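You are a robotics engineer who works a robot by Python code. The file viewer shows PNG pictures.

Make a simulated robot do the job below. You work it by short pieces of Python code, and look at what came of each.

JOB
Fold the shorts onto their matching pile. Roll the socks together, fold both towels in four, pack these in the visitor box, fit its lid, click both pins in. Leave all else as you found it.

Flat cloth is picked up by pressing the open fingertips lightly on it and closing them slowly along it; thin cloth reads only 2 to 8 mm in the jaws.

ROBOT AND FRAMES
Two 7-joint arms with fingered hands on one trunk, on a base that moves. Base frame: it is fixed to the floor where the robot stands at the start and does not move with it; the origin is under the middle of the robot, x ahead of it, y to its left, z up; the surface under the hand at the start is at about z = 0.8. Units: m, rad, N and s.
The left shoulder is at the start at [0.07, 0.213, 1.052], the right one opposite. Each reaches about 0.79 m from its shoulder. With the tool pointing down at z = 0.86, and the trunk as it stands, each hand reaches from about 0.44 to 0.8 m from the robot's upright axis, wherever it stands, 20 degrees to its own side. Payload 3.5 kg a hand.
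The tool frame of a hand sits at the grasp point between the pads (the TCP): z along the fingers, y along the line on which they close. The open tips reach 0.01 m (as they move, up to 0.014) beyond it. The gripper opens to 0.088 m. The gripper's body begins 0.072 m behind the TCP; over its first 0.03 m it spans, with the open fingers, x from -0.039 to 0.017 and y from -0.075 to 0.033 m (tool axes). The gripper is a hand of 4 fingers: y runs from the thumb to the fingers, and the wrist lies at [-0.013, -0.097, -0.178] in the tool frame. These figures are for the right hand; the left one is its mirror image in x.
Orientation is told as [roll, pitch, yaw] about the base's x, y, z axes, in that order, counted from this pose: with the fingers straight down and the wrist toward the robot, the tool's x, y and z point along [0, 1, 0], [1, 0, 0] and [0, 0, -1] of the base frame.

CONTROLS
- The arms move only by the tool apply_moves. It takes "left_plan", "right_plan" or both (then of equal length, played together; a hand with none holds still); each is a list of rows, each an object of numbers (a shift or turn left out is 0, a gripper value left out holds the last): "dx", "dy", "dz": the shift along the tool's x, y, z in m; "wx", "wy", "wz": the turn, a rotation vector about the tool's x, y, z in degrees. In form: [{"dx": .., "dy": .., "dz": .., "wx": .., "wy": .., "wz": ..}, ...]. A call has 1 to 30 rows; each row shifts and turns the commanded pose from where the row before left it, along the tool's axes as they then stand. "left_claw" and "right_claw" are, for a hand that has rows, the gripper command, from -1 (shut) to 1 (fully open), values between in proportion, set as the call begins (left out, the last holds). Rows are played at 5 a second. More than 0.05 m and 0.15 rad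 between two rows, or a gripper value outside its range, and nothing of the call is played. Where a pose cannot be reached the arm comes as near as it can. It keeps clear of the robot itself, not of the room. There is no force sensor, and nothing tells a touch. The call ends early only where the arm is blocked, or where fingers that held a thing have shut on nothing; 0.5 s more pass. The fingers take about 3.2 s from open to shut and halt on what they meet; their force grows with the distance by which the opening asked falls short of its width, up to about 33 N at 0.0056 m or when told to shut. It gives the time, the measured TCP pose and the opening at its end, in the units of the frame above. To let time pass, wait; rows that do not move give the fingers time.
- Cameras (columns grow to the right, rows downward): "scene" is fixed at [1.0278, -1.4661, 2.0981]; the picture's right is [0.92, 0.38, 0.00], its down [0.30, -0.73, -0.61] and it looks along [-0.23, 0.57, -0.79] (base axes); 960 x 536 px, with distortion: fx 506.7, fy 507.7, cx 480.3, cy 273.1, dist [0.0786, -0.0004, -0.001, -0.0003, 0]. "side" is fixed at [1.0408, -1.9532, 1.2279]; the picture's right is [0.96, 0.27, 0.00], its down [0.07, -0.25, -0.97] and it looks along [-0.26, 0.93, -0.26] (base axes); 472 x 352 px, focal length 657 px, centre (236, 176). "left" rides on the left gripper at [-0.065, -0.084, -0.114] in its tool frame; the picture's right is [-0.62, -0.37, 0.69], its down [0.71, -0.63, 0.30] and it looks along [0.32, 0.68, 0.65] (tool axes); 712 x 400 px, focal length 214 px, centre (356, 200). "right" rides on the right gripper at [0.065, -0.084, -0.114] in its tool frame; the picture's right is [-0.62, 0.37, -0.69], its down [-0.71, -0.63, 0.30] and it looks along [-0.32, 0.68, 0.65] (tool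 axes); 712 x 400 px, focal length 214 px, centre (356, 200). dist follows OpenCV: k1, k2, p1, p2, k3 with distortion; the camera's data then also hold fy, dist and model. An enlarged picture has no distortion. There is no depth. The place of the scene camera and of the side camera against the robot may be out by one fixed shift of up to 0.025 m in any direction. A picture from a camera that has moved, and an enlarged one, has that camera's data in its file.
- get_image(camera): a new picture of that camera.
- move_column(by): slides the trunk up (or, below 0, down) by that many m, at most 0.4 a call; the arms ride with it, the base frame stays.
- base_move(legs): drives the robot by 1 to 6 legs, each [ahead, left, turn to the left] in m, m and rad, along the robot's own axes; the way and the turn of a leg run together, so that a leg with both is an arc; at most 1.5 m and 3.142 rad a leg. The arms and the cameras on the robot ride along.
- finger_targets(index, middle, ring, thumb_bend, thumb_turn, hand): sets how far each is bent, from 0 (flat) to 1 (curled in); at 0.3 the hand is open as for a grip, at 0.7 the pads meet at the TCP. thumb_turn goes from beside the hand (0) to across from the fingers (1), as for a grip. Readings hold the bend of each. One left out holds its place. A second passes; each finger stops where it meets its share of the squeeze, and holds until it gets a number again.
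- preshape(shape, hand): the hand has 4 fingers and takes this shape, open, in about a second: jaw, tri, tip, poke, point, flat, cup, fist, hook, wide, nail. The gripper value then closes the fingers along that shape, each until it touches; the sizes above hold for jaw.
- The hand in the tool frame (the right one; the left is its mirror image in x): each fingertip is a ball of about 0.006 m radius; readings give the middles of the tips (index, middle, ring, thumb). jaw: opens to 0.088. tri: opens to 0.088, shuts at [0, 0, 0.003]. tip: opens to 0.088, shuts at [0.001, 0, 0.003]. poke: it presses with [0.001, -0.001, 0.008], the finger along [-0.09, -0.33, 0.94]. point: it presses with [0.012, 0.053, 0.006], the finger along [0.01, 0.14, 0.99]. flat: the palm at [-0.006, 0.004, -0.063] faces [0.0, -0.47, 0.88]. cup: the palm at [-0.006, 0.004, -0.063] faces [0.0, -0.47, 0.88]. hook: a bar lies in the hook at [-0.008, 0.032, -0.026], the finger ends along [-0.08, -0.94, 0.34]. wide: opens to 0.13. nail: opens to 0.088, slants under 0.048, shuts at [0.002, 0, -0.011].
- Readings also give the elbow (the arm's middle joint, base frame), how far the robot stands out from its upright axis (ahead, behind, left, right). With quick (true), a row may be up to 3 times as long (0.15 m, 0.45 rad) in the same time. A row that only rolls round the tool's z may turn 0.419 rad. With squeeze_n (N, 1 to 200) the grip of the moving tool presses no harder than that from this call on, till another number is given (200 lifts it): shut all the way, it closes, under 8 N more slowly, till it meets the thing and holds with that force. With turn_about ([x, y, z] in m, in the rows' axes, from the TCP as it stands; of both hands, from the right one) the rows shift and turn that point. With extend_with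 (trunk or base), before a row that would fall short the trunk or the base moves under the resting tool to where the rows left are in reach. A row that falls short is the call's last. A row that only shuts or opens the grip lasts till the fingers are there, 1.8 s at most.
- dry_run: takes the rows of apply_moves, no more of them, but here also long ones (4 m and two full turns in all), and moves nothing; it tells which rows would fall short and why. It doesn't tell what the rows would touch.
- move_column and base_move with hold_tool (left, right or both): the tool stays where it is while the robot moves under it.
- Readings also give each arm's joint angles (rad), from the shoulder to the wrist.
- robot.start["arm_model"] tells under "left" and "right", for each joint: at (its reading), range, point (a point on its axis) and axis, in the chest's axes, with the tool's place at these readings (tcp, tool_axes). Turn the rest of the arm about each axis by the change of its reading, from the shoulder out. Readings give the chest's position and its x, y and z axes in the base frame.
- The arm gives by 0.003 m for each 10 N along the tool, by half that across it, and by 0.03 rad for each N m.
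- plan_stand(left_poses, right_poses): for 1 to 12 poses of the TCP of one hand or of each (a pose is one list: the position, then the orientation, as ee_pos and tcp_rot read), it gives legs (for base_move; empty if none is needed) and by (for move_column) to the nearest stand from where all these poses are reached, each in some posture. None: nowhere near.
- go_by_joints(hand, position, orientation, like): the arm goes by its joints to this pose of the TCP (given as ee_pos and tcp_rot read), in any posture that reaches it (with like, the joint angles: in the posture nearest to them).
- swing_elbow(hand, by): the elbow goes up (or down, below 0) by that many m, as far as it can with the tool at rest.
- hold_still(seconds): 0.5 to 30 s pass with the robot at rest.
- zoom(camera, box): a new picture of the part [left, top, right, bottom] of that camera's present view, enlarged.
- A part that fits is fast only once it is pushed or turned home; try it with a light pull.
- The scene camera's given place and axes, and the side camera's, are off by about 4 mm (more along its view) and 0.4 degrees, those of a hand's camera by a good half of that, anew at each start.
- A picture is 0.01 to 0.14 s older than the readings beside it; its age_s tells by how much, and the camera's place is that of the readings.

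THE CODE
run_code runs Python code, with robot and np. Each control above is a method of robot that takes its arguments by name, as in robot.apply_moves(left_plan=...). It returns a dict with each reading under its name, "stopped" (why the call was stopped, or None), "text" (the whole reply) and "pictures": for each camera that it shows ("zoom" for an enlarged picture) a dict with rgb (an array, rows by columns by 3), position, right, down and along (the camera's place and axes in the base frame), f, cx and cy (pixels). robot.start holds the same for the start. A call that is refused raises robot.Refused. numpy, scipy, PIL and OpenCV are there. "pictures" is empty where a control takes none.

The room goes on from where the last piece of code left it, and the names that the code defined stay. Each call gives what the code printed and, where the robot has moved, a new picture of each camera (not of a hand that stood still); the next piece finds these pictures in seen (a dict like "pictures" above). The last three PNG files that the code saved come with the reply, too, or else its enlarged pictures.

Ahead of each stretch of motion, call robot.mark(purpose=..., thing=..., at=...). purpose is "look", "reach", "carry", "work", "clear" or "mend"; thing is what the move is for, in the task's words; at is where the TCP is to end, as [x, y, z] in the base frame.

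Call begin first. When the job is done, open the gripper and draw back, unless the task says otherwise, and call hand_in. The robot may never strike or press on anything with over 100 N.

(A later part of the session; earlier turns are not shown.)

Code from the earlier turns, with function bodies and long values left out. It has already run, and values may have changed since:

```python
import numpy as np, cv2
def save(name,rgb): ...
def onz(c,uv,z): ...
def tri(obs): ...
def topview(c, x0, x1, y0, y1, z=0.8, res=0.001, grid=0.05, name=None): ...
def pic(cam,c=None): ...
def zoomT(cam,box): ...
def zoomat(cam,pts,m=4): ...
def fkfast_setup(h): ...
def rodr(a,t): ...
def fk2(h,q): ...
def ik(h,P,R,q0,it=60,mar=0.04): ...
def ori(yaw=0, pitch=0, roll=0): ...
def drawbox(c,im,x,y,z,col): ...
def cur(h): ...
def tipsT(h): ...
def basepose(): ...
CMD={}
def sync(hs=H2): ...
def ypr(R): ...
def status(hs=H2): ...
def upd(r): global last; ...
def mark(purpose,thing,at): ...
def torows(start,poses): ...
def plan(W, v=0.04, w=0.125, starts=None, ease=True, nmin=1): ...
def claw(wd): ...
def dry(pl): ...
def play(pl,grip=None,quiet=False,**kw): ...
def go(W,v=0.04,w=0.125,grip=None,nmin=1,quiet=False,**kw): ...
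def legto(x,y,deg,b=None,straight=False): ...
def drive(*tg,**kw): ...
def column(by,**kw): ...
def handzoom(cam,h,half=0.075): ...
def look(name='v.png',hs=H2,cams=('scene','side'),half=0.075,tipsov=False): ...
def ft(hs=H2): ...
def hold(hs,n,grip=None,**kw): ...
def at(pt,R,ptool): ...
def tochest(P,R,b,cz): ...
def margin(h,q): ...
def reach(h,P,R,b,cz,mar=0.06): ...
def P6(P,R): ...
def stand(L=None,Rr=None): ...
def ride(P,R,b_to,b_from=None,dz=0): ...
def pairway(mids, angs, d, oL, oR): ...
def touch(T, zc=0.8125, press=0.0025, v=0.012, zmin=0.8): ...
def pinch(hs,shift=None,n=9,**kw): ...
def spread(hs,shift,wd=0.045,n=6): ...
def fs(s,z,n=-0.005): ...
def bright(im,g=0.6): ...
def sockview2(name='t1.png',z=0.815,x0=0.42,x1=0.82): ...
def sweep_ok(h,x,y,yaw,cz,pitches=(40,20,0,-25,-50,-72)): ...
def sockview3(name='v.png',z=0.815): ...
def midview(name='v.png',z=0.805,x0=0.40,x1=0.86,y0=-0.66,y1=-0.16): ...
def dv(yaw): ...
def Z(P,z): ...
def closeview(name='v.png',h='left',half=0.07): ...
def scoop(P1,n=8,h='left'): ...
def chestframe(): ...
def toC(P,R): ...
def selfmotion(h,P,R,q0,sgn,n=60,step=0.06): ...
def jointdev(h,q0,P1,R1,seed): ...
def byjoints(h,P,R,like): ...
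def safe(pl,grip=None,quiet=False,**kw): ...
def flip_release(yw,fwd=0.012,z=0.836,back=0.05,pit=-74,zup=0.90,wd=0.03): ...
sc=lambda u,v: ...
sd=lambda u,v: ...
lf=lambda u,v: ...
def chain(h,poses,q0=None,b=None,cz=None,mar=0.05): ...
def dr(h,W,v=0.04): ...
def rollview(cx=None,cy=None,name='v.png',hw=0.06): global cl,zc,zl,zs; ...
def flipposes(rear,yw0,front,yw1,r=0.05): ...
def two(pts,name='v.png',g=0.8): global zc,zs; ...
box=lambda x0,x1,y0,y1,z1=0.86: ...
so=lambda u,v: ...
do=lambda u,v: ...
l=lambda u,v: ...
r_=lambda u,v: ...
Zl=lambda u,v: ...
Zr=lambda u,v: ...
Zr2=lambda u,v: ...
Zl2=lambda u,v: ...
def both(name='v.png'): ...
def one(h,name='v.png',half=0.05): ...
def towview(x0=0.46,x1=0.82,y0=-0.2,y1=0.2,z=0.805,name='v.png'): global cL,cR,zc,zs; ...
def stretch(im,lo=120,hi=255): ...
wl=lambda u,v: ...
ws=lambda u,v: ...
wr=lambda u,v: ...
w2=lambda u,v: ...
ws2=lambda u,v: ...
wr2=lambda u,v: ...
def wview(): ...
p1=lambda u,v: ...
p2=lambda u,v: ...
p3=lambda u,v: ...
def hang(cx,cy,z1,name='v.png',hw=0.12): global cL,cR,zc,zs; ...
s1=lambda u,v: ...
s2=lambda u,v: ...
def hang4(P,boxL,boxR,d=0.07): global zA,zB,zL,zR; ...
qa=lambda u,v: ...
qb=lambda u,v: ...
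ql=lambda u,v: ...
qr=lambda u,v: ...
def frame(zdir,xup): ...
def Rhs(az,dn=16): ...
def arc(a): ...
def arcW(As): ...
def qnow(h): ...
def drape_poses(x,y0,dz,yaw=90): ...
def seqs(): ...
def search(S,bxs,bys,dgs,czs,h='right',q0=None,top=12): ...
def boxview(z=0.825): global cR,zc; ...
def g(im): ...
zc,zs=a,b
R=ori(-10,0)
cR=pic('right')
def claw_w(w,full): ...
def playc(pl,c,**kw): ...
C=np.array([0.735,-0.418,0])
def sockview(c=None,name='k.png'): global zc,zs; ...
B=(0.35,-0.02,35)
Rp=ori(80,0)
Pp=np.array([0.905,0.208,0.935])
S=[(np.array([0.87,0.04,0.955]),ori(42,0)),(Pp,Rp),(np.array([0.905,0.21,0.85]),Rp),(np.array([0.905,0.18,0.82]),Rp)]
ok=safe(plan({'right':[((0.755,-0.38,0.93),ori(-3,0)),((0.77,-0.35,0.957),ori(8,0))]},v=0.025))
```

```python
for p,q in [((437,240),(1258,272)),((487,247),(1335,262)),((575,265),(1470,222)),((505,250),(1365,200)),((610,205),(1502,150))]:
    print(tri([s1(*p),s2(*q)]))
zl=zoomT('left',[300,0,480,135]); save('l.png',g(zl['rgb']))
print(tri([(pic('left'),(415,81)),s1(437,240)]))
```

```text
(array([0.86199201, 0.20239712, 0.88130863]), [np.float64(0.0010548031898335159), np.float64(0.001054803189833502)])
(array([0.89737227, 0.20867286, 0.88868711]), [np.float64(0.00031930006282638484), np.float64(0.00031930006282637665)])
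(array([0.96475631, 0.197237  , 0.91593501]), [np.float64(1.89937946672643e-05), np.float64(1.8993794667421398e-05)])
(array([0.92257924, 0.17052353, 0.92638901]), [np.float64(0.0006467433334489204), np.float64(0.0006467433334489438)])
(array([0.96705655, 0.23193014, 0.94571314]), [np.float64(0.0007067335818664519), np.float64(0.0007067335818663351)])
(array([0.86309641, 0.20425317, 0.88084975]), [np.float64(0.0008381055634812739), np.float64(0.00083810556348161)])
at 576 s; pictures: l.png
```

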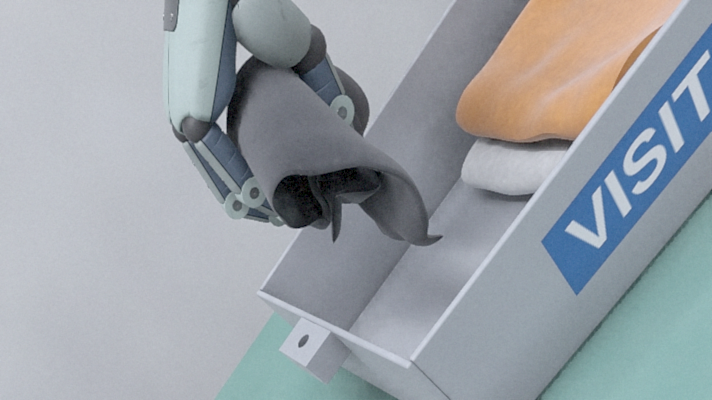

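```python
mark('carry','socks',(0.904,0.178,0.822))
W=[((0.909,0.223,0.895),ori(82,15)),((0.909,0.226,0.862),ori(82,20)),((0.908,0.216,0.852),ori(82,20)),((0.906,0.198,0.843),ori(82,17))]
safe(plan({'right':W},v=[0.016,0.012,0.008,0.008])); ft(['right'])
def sockbox():
    global zc,cR,zl
    zc=zoomat('scene',box(0.82,1.0,0.1,0.27,0.90),m=0); cR=pic('right'); zl=zoomT('left',[320,10,500,145])
    save('v.png',np.hstack([g(cv2.resize(zc['rgb'],(960,538))),g(cv2.resize(zl['rgb'],(958,538)))])); save('h.png',cv2.resize(g(cR['rgb']),(1424,800)))
sockbox()
```

```text
t 578.4 base 0.349 -0.018 35.1 chest z 1.192 
  right [0.9062 0.1987 0.8427] ypr [81.9 17.   0. ] err mm [ 0.2  0.7 -0.3] w 0.0179 q [ 1.68  0.62  0.59  1.49 -0.28 -0.02 -1.4 ]
  tips right [[5.0, 14.0, 5.1], [-7.7, 12.6, 2.8], [-23.9, 7.7, 1.9], [0.0, -17.3, 1.7]] z [0.8419 0.8437 0.8431 0.836 ]
at 578 s; pictures: scene, right, side, v.png, h.png
```

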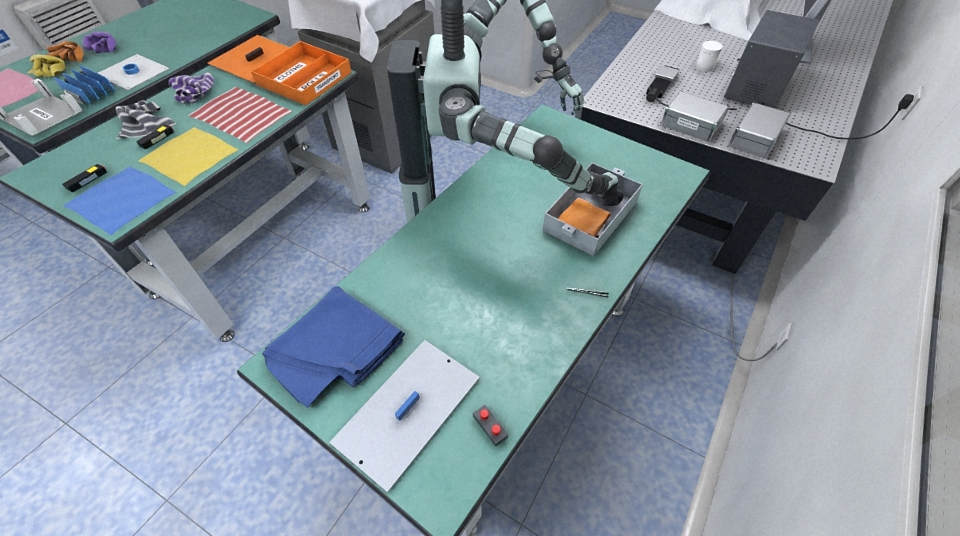

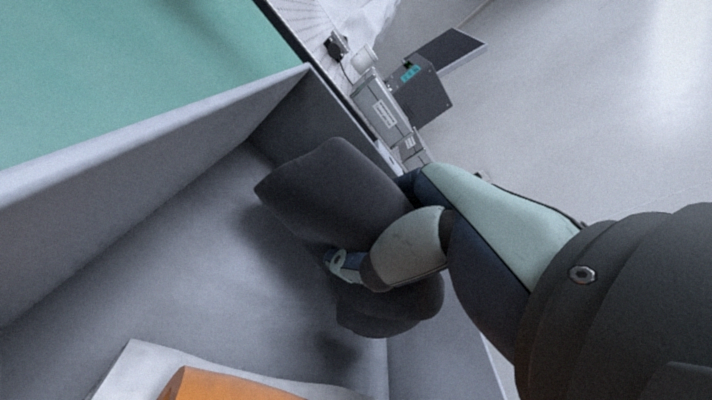

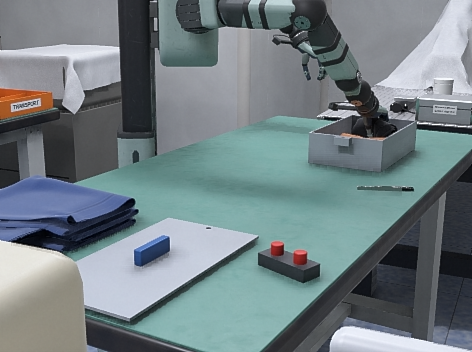

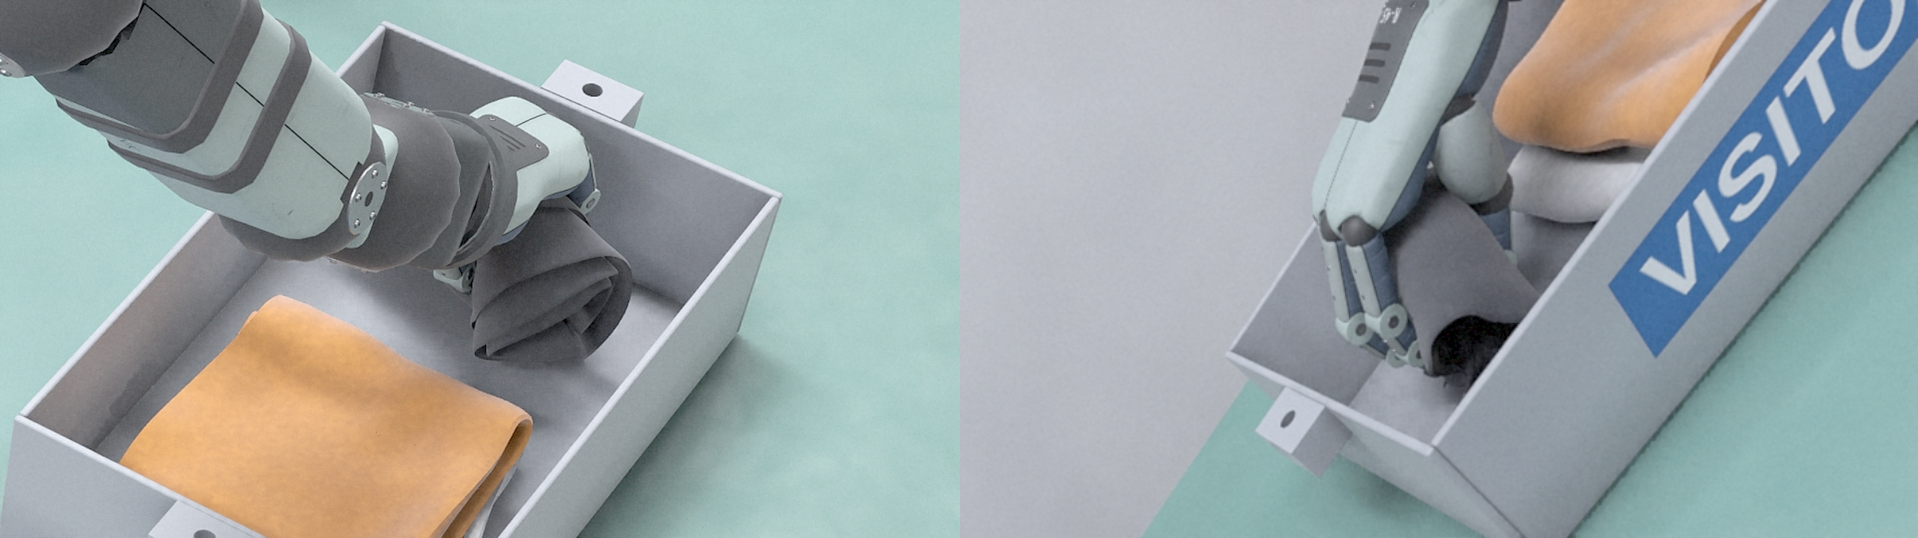

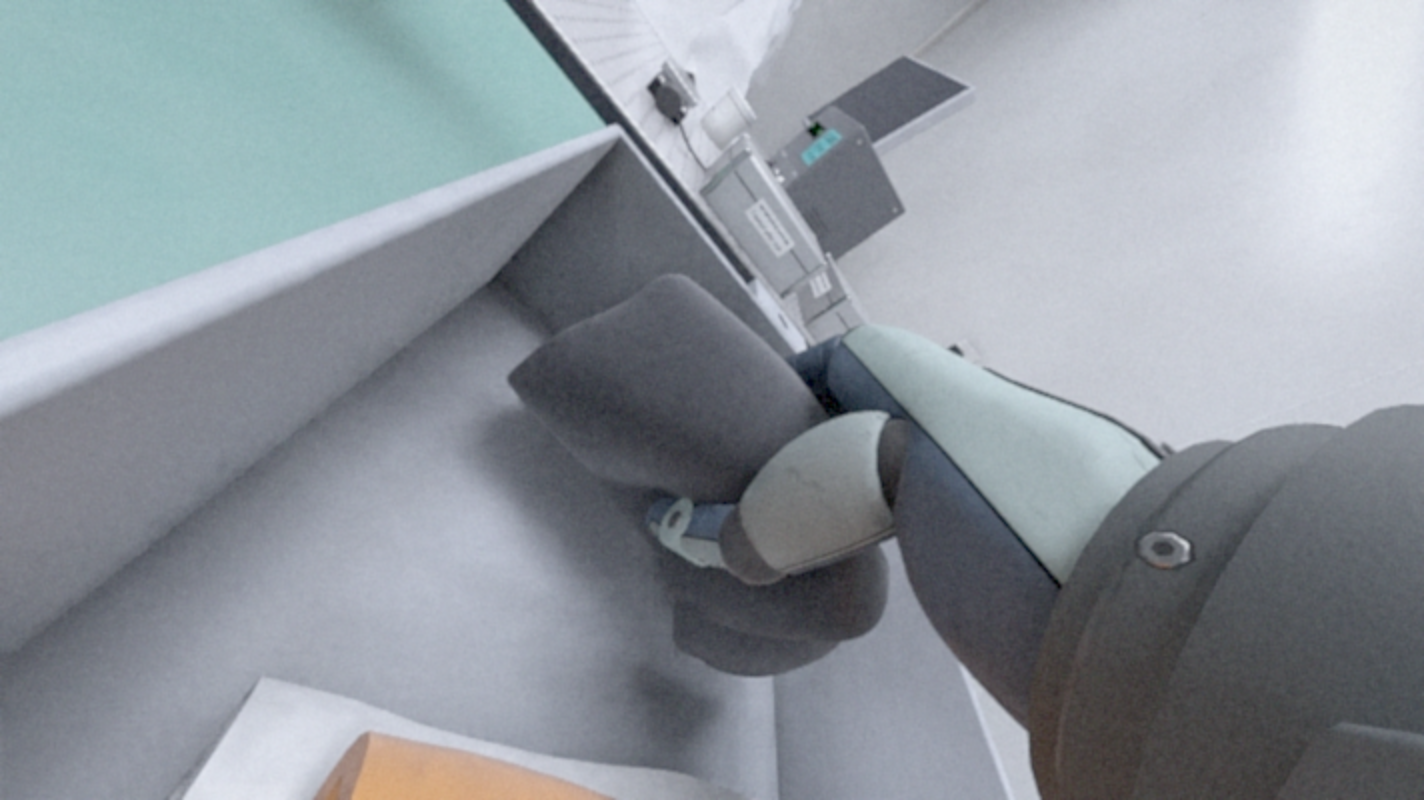

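```python
W=[((0.905,0.185,0.832),ori(83,10)),((0.905,0.180,0.821),ori(84,3))]
safe(plan({'right':W},v=0.008)); ft(['right'])
z0=pic('right')
mark('clear','socks',(0.90,0.185,0.935))
P0,R=CMD['right']
playc({'right':[(P0+np.array([0,0.011,0.002])*min(1,i/8),R) for i in range(1,12)]},claw_w(0.088,0.13)); ft(['right'])
z1=pic('right')
safe(plan({'right':[((0.905,0.191,0.86),ori(84,2)),((0.90,0.185,0.935),ori(82,-3))]},v=[0.011,0.02])); ft(['right'])
sockbox(); save('z.png',np.hstack([g(z0['rgb']),g(z1['rgb'])]))
```

```text
t 580.0 base 0.349 -0.018 35.1 chest z 1.192 
  right [0.9052 0.1808 0.8215] ypr [84.   2.9  0. ] err mm [0.2 0.8 0.5] w 0.0179 q [ 1.75  0.5   0.53  1.44 -0.06 -0.12 -1.31]
  tips right [[5.0, 14.0, 5.1], [-7.7, 12.6, 2.8], [-23.9, 7.7, 1.9], [0.0, -17.3, 1.7]] z [0.8171 0.8193 0.82   0.8189]
t 582.4 base 0.349 -0.018 35.1 chest z 1.192 
  right [0.9057 0.192  0.8229] ypr [83.9  2.9  0. ] err mm [ 0.7  1.  -0.1] w 0.0823 q [ 1.74  0.48  0.55  1.41 -0.05 -0.12 -1.29]
  tips right [[4.7, 48.8, 2.2], [-9.3, 49.2, 4.2], [-23.4, 49.9, 0.1], [-0.9, -50.4, 1.5]] z [0.8232 0.8212 0.8253 0.8188]
t 584.7 base 0.349 -0.018 35.1 chest z 1.192 
  right [0.9004 0.1859 0.9349] ypr [82.1 -2.8  0.1] err mm [ 0.4  0.9 -0.1] w 0.0823 q [ 2.08  0.48  0.55  1.59  0.2  -0.24 -1.14]
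  tips right [[4.7, 48.8, 2.2], [-9.3, 49.2, 4.2], [-22.9, 51.3, 0.5], [-0.9, -50.4, 1.5]] z [0.9303 0.9283 0.9318 0.9359]
at 585 s; pictures: scene, right, side, v.png, h.png, z.png
```

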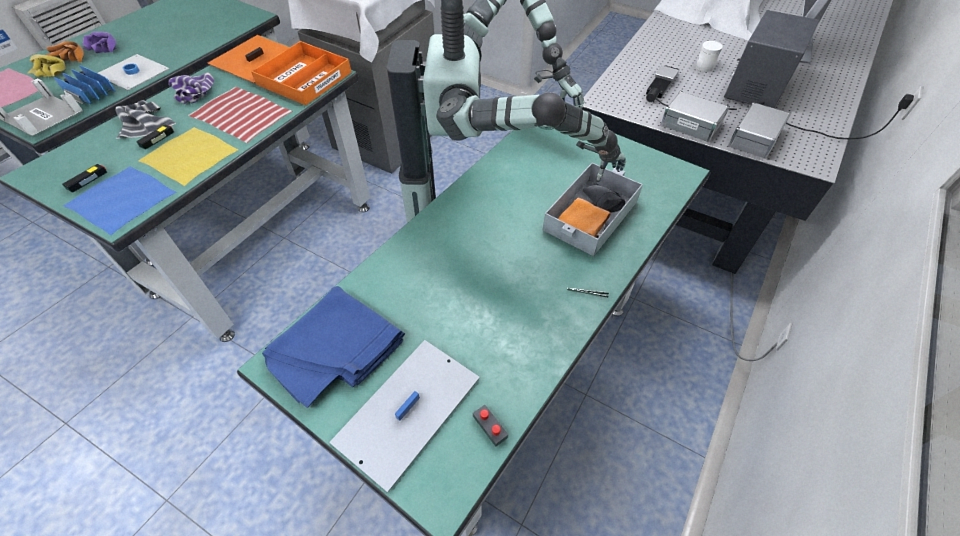

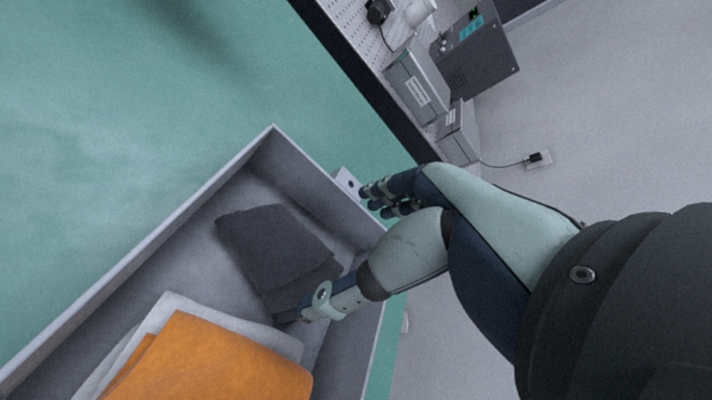

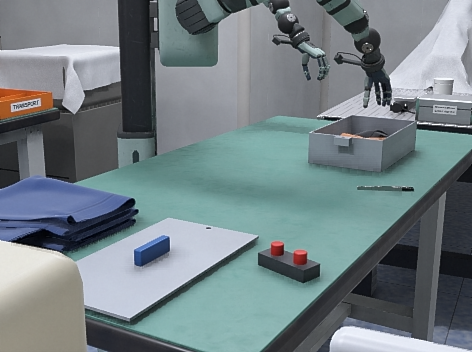

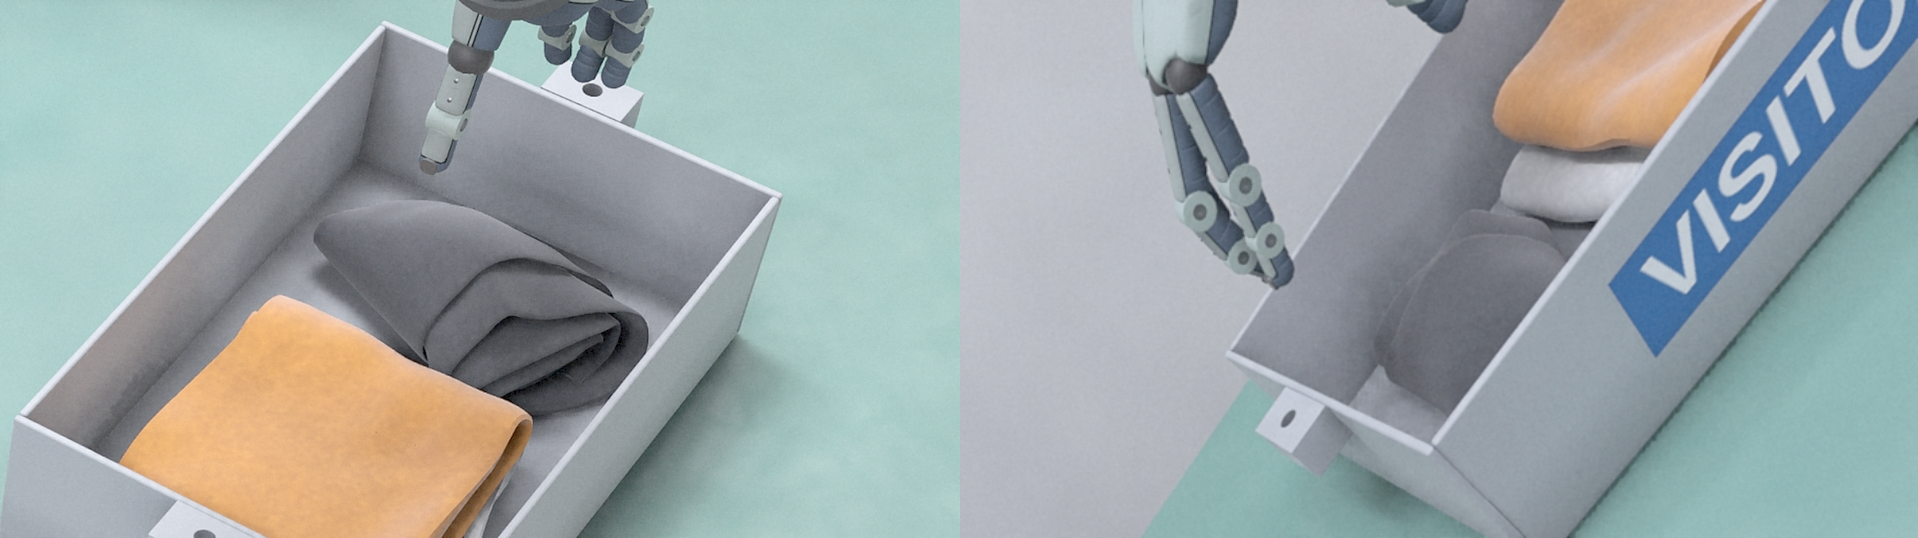

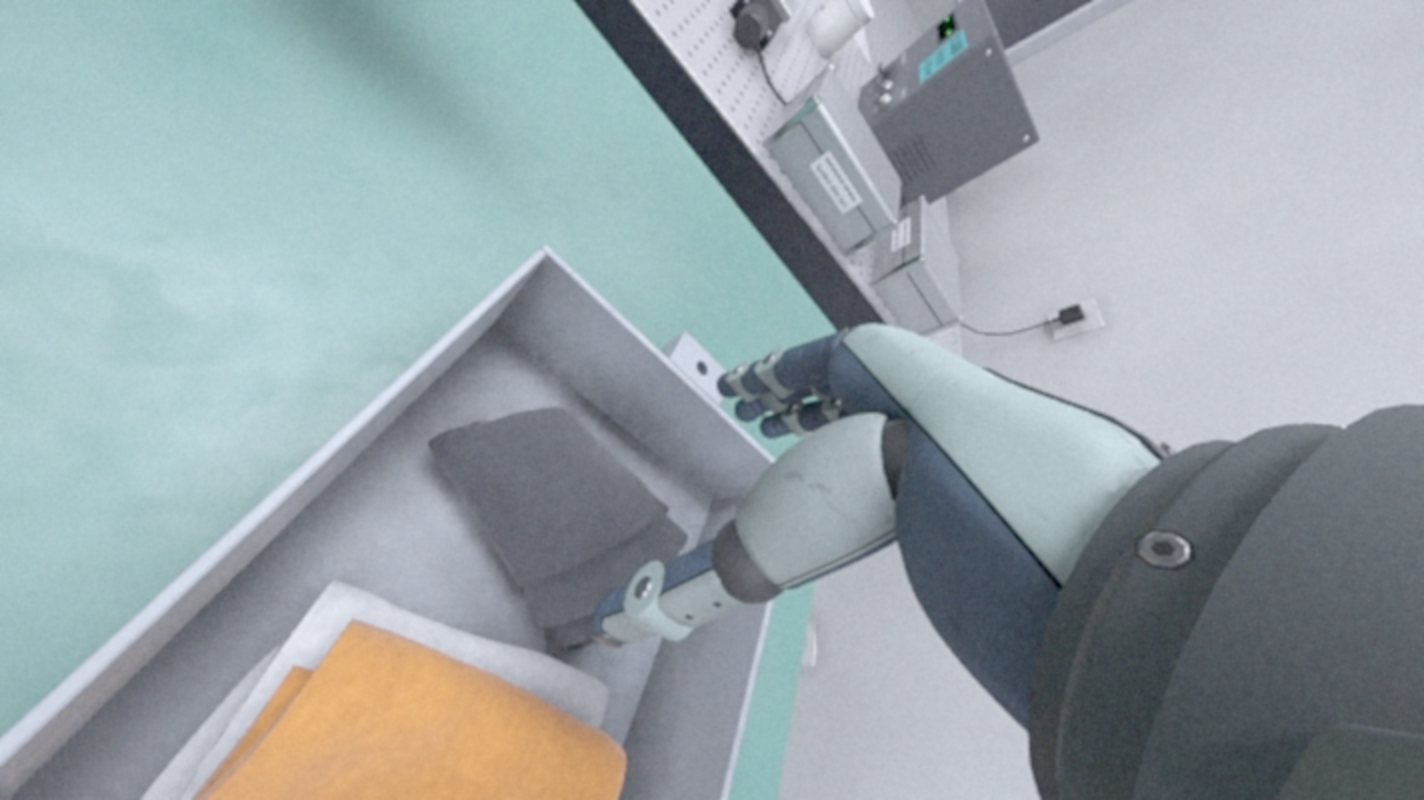

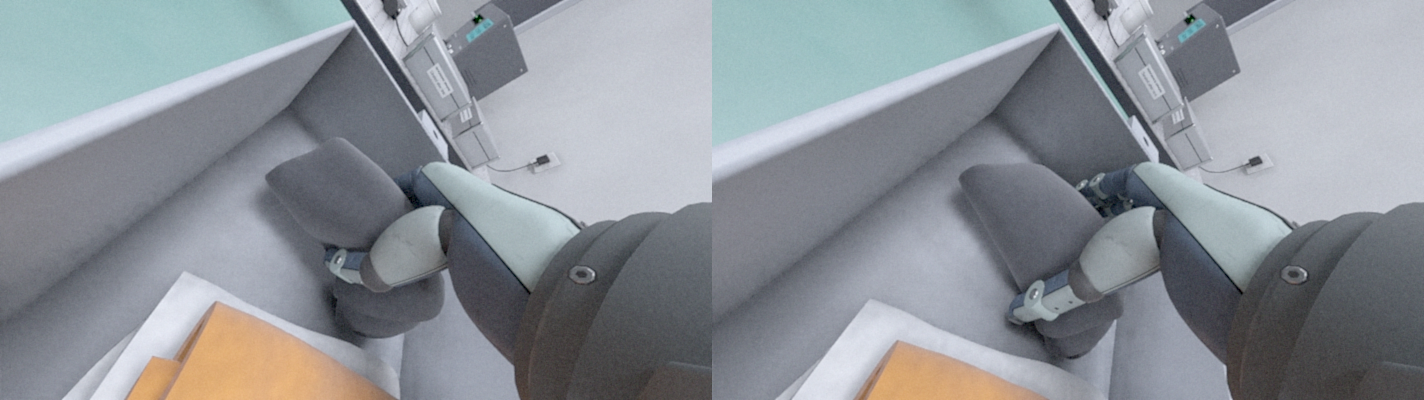

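```python
print(tri([(cR,(265,210)),(zc,(470,215))]))
zc_lid=zoomat('scene',box(0.77,0.97,-1.01,-0.64,0.84),m=0); save('a.png',zc_lid['rgb'])
zs_lid=zoomT('side',[0,190,280,352]); save('b.png',cv2.resize(zs_lid['rgb'],None,fx=3,fy=3,interpolation=cv2.INTER_CUBIC)); print(zs_lid['rgb'].shape)
two(box(1.03,1.115,-0.76,-0.70,0.85),'c.png')
```

```text
(array([0.87180485, 0.22698514, 0.82350066]), [np.float64(0.014441105615262571), np.float64(0.014441105615262236)])
(352, 472, 3)
at 585 s; pictures: a.png, b.png, c.png
```

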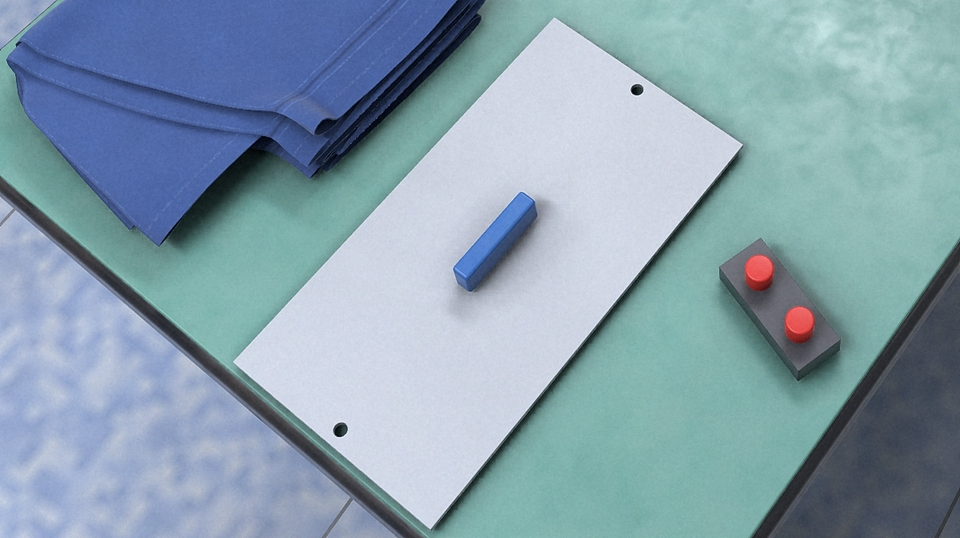

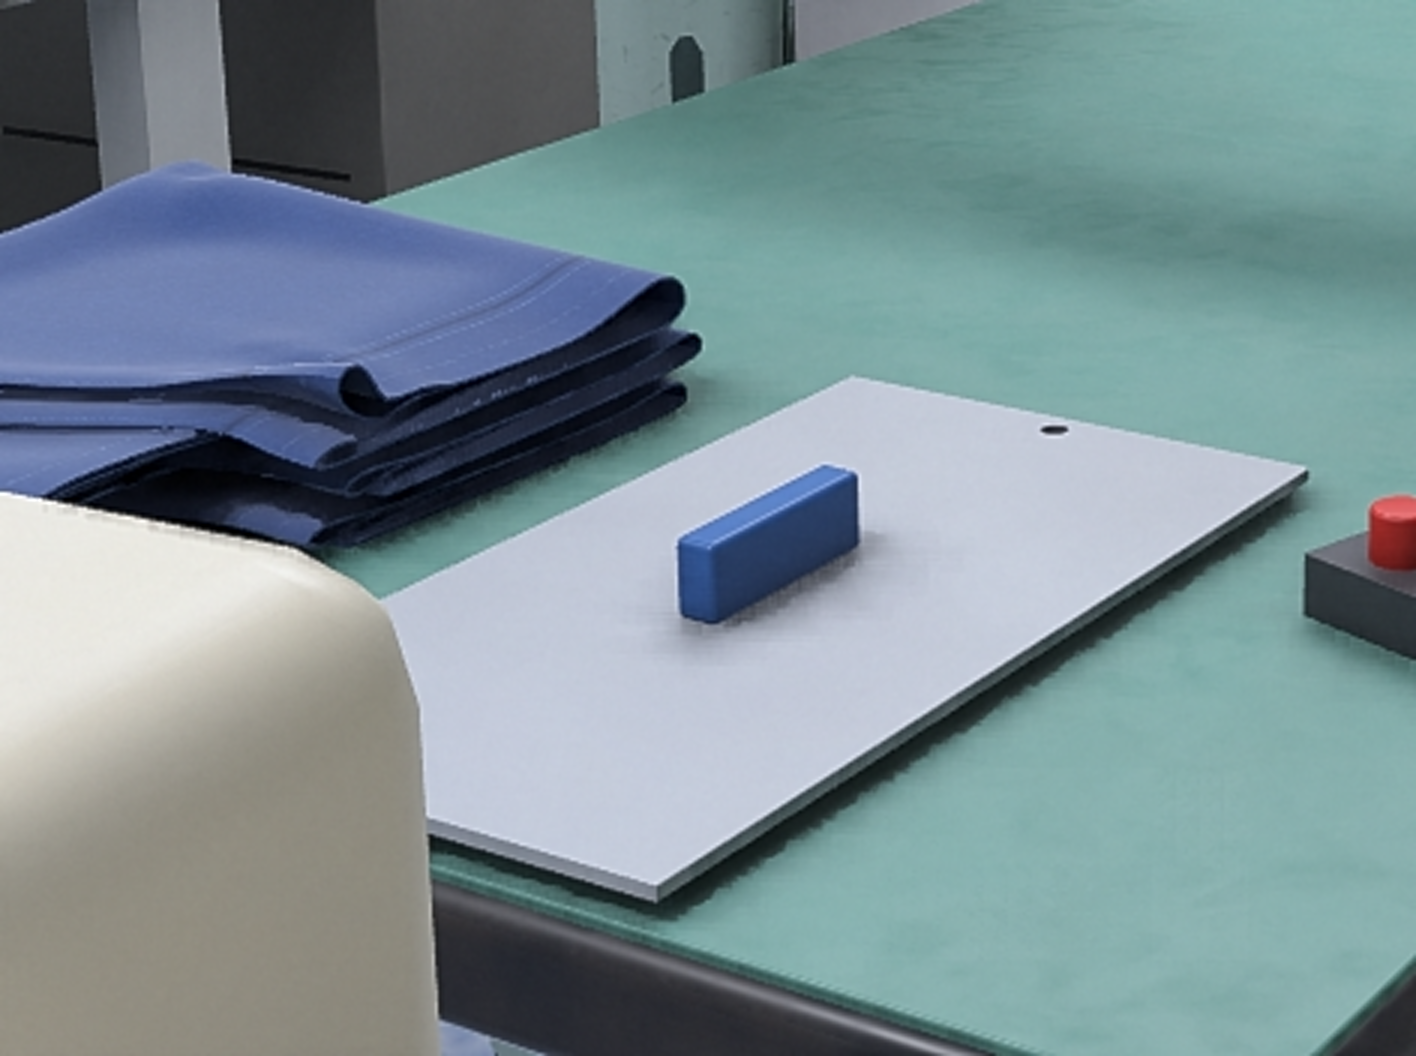

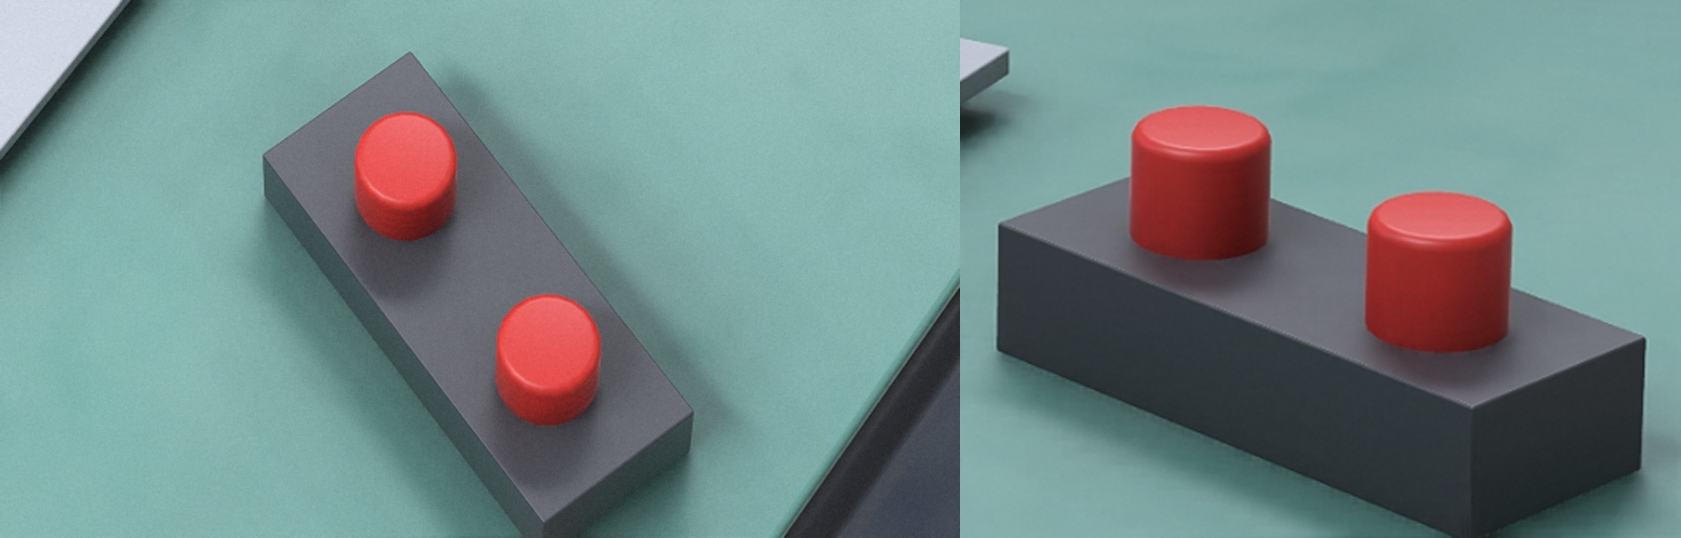

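```python
def T2(p,q): 
    P,e=tri([(zc_lid,p),(zs_lid,(q[0]/3,q[1]/3))]); return P.round(4),round(float(e[0]),4)
for n,p,q in [('c near-left',(555,17.5),(852,376)),('c far-left',(743,144),(1309,466)),('c far-right',(431,529),(657,886)),('hole L',(637,89.5),(1054,429.5)),('h far-left top',(535,201),(857,472)),('h far-right top',(468,279),(714,546)),('h near-right top',(454,268),(679,539)),('h near-left top',(522,192),(826,464))]:
    print(n,T2(p,q))
for n,p in [('nl',(555,17.5)),('fl',(743,144)),('fr',(431,529)),('nr',(234,361)),('hL',(637,89.5)),('hR',(340.5,429.5))]: print(n,onz(zc_lid,p,0.811).round(4))
for n,p,q in [('pin1 top',(406,156),(1201,128)),('pin2 top',(548,342),(1440,215)),('blk',(264,156),(1000,225)),('blk2',(693,412),(1644,337)),('blk3',(544,520),(1473,407)),('blk2 bot',(690,449),(1641,468))]:
    P,e=tri([s1(*p),s2(*q)]); print(n,P.round(4),np.round(e[0],4))
print('head dia',np.linalg.norm(onz(*s1(356,165),0.841)-onz(*s1(457,165),0.841)))
zh=zoomT('scene',[560,222,580,236]); save('a.png',zh['rgb'])
```

```text
c near-left (array([ 0.7682, -0.6379,  0.8115]), 0.0003)
c far-left (array([ 0.9684, -0.638 ,  0.8124]), 0.0)
c far-right (array([ 0.9684, -1.0082,  0.8118]), 0.0001)
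hole L (array([ 0.8679, -0.65  ,  0.8116]), 0.0)
h far-left top (array([ 0.8751, -0.7841,  0.8391]), 0.0003)
h far-right top (array([ 0.8759, -0.8623,  0.8397]), 0.0004)
h near-right top (array([ 0.8615, -0.8618,  0.839 ]), 0.0002)
h near-left top (array([ 0.8624, -0.7844,  0.8397]), 0.0001)
nl [ 0.7683 -0.6375  0.811 ]
fl [ 0.9679 -0.6375  0.811 ]
fr [ 0.9683 -1.008   0.811 ]
nr [ 0.7676 -1.0071  0.811 ]
hL [ 0.8677 -0.6498  0.811 ]
hR [ 0.8676 -0.9961  0.811 ]
pin1 top [ 1.0478 -0.7242  0.841 ] 0.0001
pin2 top [ 1.096  -0.7396  0.8414] 0.0002
blk [ 1.0185 -0.7362  0.8227] 0.0001
blk2 [ 1.1255 -0.7278  0.8234] 0.0001
blk3 [ 1.1136 -0.7651  0.8231] 0.0002
blk2 bot [ 1.1257 -0.7275  0.8017] 0.0002
head dia 0.021546469122937475
at 585 s; pictures: a.png
```

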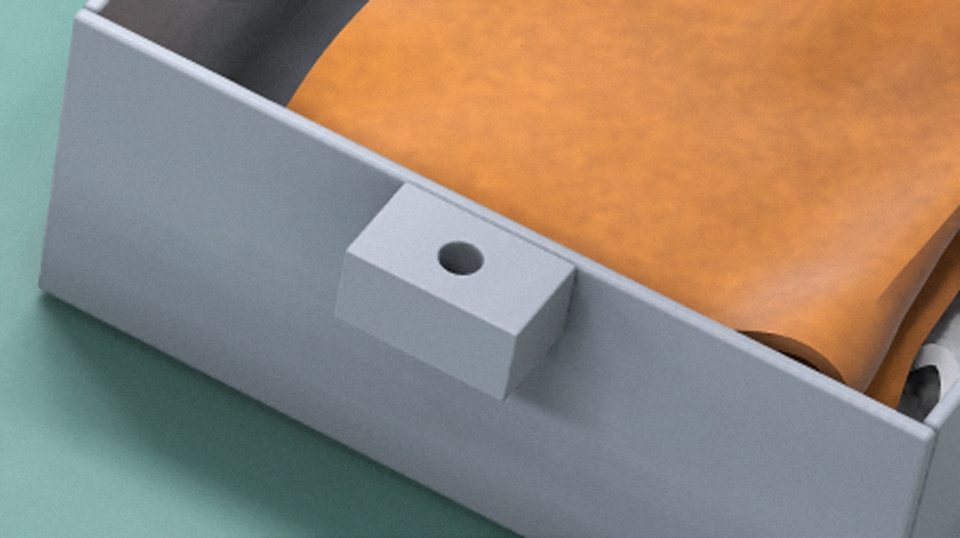

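```python
R=ori(0,0)
q0=np.array([2.2,0.8,0.4,2.0,0.4,0.5,-0.6])
print('lid pick'); search([(np.array([0.868,-0.821,z]),R) for z in (0.9,0.826,0.94)],(0.26,0.30,0.33),(-0.52,-0.48,-0.44),(-10,0,10,20),(1.19,),q0=q0,top=6)
print('lid place'); search([(np.array([0.908,0.11,z]),R) for z in (0.95,0.90)],(0.26,0.30,0.34),(0.0,0.04,0.08),(10,20,30),(1.19,),q0=q0,top=6)
for yR in (0,-20,20,70):
  print('pin right yaw',yR); search([(np.array([1.096,-0.74,z]),ori(yR,0)) for z in (0.88,0.834)],(0.36,0.38),(-0.47,),(-25,-15,-5,5),(1.05,1.12,1.19),q0=q0,top=3)
for yL in (-20,-45,-70,-107):
  print('pin left yaw',yL); search([(np.array([1.048,-0.724,z]),ori(yL,0)) for z in (0.88,0.834)],(0.36,0.38),(-0.47,),(-45,-35,-25,-15),(1.05,1.12,1.19),h='left',top=3)
```

```text
lid pick
(0.88, 0.3, -0.48, -10, 1.19, [0.9, 0.88, 2.02, 1.01, 1.09, 1.9, 2.25])
(0.85, 0.26, -0.52, 0, 1.19, [0.85, 0.98, 2.08, 0.98, 1.04, 1.86, 2.33])
(0.85, 0.26, -0.48, 0, 1.19, [0.85, 1.05, 2.1, 1.04, 1.09, 1.93, 2.26])
(0.83, 0.33, -0.48, -10, 1.19, [0.83, 0.95, 2.05, 0.86, 1.08, 1.81, 2.24])
(0.83, 0.33, -0.44, -10, 1.19, [0.83, 1.01, 2.09, 0.93, 1.13, 1.9, 2.17])
(0.81, 0.3, -0.44, -10, 1.19, [0.9, 0.94, 2.06, 1.08, 1.13, 1.93, 2.19])
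28
lid place
(0.63, 0.26, 0.08, 20, 1.19, [0.93, 0.67, 1.88, 1.05, 0.63, 1.81, 2.95])
(0.61, 0.26, 0.08, 30, 1.19, [0.82, 0.91, 1.99, 0.85, 0.61, 1.71, 2.99])
(0.58, 0.26, 0.04, 30, 1.19, [0.88, 0.8, 1.94, 0.95, 0.58, 1.76, 2.95])
(0.56, 0.26, 0.04, 20, 1.19, [0.98, 0.56, 1.84, 1.17, 0.59, 1.86, 2.97])
(0.55, 0.26, 0.0, 30, 1.19, [0.94, 0.69, 1.89, 1.07, 0.55, 1.82, 2.92])
(0.54, 0.3, 0.04, 20, 1.19, [0.92, 0.57, 1.81, 0.97, 0.54, 1.77, 2.9])
21
pin right yaw 0
(0.54, 0.38, -0.47, 5, 1.05, [0.92, 0.85, 2.04, 0.95, 0.95, 1.66, 2.35])
(0.47, 0.38, -0.47, 5, 1.12, [1.06, 0.85, 2.04, 0.88, 1.05, 1.76, 2.37])
(0.34, 0.36, -0.47, 5, 1.05, [1.01, 0.78, 2.04, 0.75, 0.97, 1.56, 2.34])
8
pin right yaw -20
(0.49, 0.38, -0.47, 5, 1.05, [0.94, 0.75, 2.02, 0.9, 0.72, 1.75, 2.63])
(0.43, 0.38, -0.47, 5, 1.12, [1.08, 0.75, 2.01, 0.84, 0.8, 1.85, 2.66])
(0.27, 0.36, -0.47, 5, 1.05, [1.04, 0.67, 2.04, 0.68, 0.74, 1.64, 2.6])
8
pin right yaw 20
(0.43, 0.38, -0.47, 5, 1.05, [0.96, 0.89, 2.06, 0.84, 1.16, 1.44, 2.08])
(0.34, 0.38, -0.47, 5, 1.12, [1.11, 0.89, 2.05, 0.75, 1.26, 1.53, 2.09])
(0.19, 0.36, -0.47, 5, 1.05, [1.07, 0.82, 2.05, 0.61, 1.19, 1.32, 2.09])
6
pin right yaw 70
0
pin left yaw -20
(0.72, 0.38, -0.47, -45, 1.12, [0.93, 0.72, 2.12, 1.2, 0.83, 1.97, 2.89])
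(0.71, 0.36, -0.47, -45, 1.05, [0.82, 0.71, 2.16, 1.15, 0.8, 1.8, 2.83])
(0.71, 0.38, -0.47, -45, 1.05, [0.77, 0.71, 2.15, 1.22, 0.78, 1.85, 2.88])
15
pin left yaw -45
(0.81, 0.38, -0.47, -45, 1.12, [0.9, 0.86, 2.15, 1.2, 1.12, 1.9, 2.44])
(0.76, 0.36, -0.47, -45, 1.05, [0.8, 0.85, 2.17, 1.18, 1.08, 1.72, 2.42])
(0.75, 0.38, -0.47, -45, 1.05, [0.75, 0.85, 2.17, 1.19, 1.06, 1.78, 2.46])
15
pin left yaw -70
(0.74, 0.38, -0.47, -45, 1.05, [0.81, 0.93, 2.16, 1.15, 1.28, 1.51, 2.05])
(0.67, 0.38, -0.47, -45, 1.12, [0.96, 0.93, 2.14, 1.08, 1.35, 1.62, 2.03])
(0.61, 0.36, -0.47, -45, 1.05, [0.87, 0.91, 2.15, 1.02, 1.3, 1.44, 2.04])
12
pin left yaw -107
(0.19, 0.38, -0.47, -45, 1.05, [1.08, 0.88, 2.05, 0.61, 1.38, 0.87, 1.61])
(0.02, 0.38, -0.47, -45, 1.12, [1.25, 0.84, 1.99, 0.43, 1.33, 0.94, 1.59])
2
at 585 s; pictures: none, as the robot has not moved
```

```python
H=np.array([0.8686,-0.821,0]); R=ori(0,0)
mark('reach','lid',Z(H,0.826))
upd(robot.preshape(shape='jaw',hand='right')); sync()
drive((0.27,-0.48,5))
safe(plan({'right':[((0.862,-0.74,0.925),ori(18,-1)),(Z(H,0.868),R)]},v=0.03),grip={'right':0.045}); ft(['right'])
cR=pic('right'); save('h.png',cv2.resize(cR['rgb'],(1424,800)))
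two(box(0.80,0.94,-0.89,-0.76,0.92))
save('t.png',topview(cR,0.82,0.92,-0.88,-0.76,z=0.8395,res=0.0002,grid=0.01))
```

```text
t 589.0 base 0.268 -0.483 4.4 chest z 1.193 
  left [ 0.7177 -0.297   0.9763] ypr [-35.7   4.9  -0.1] err mm [0. 0. 0.] w 0.0288 q [ 2.44  0.7   0.36  2.22  0.14  0.17 -1.04]
  right [ 0.8509 -0.5903  0.9348] ypr [51.4 -3.  -0.2] err mm [0. 0. 0.] w 0.0823 q [ 2.08  0.48  0.55  1.59  0.2  -0.23 -1.14]
t 591.5 base 0.268 -0.483 4.4 chest z 1.193 
  right [ 0.8692 -0.8216  0.8685] ypr [ 0.  -0.  -0.2] err mm [ 0.6 -0.6  0.5] w 0.0440 q [ 2.01  0.83  0.4   1.55  0.27  0.15 -0.78]
  tips right [[4.7, 27.9, 3.4], [-9.1, 27.8, 3.6], [-23.1, 28.6, 0.7], [0.3, -28.9, 2.6]] z [0.8651 0.8649 0.8679 0.8659]
at 591 s; pictures: scene, right, left, side, h.png, v.png, t.png
```

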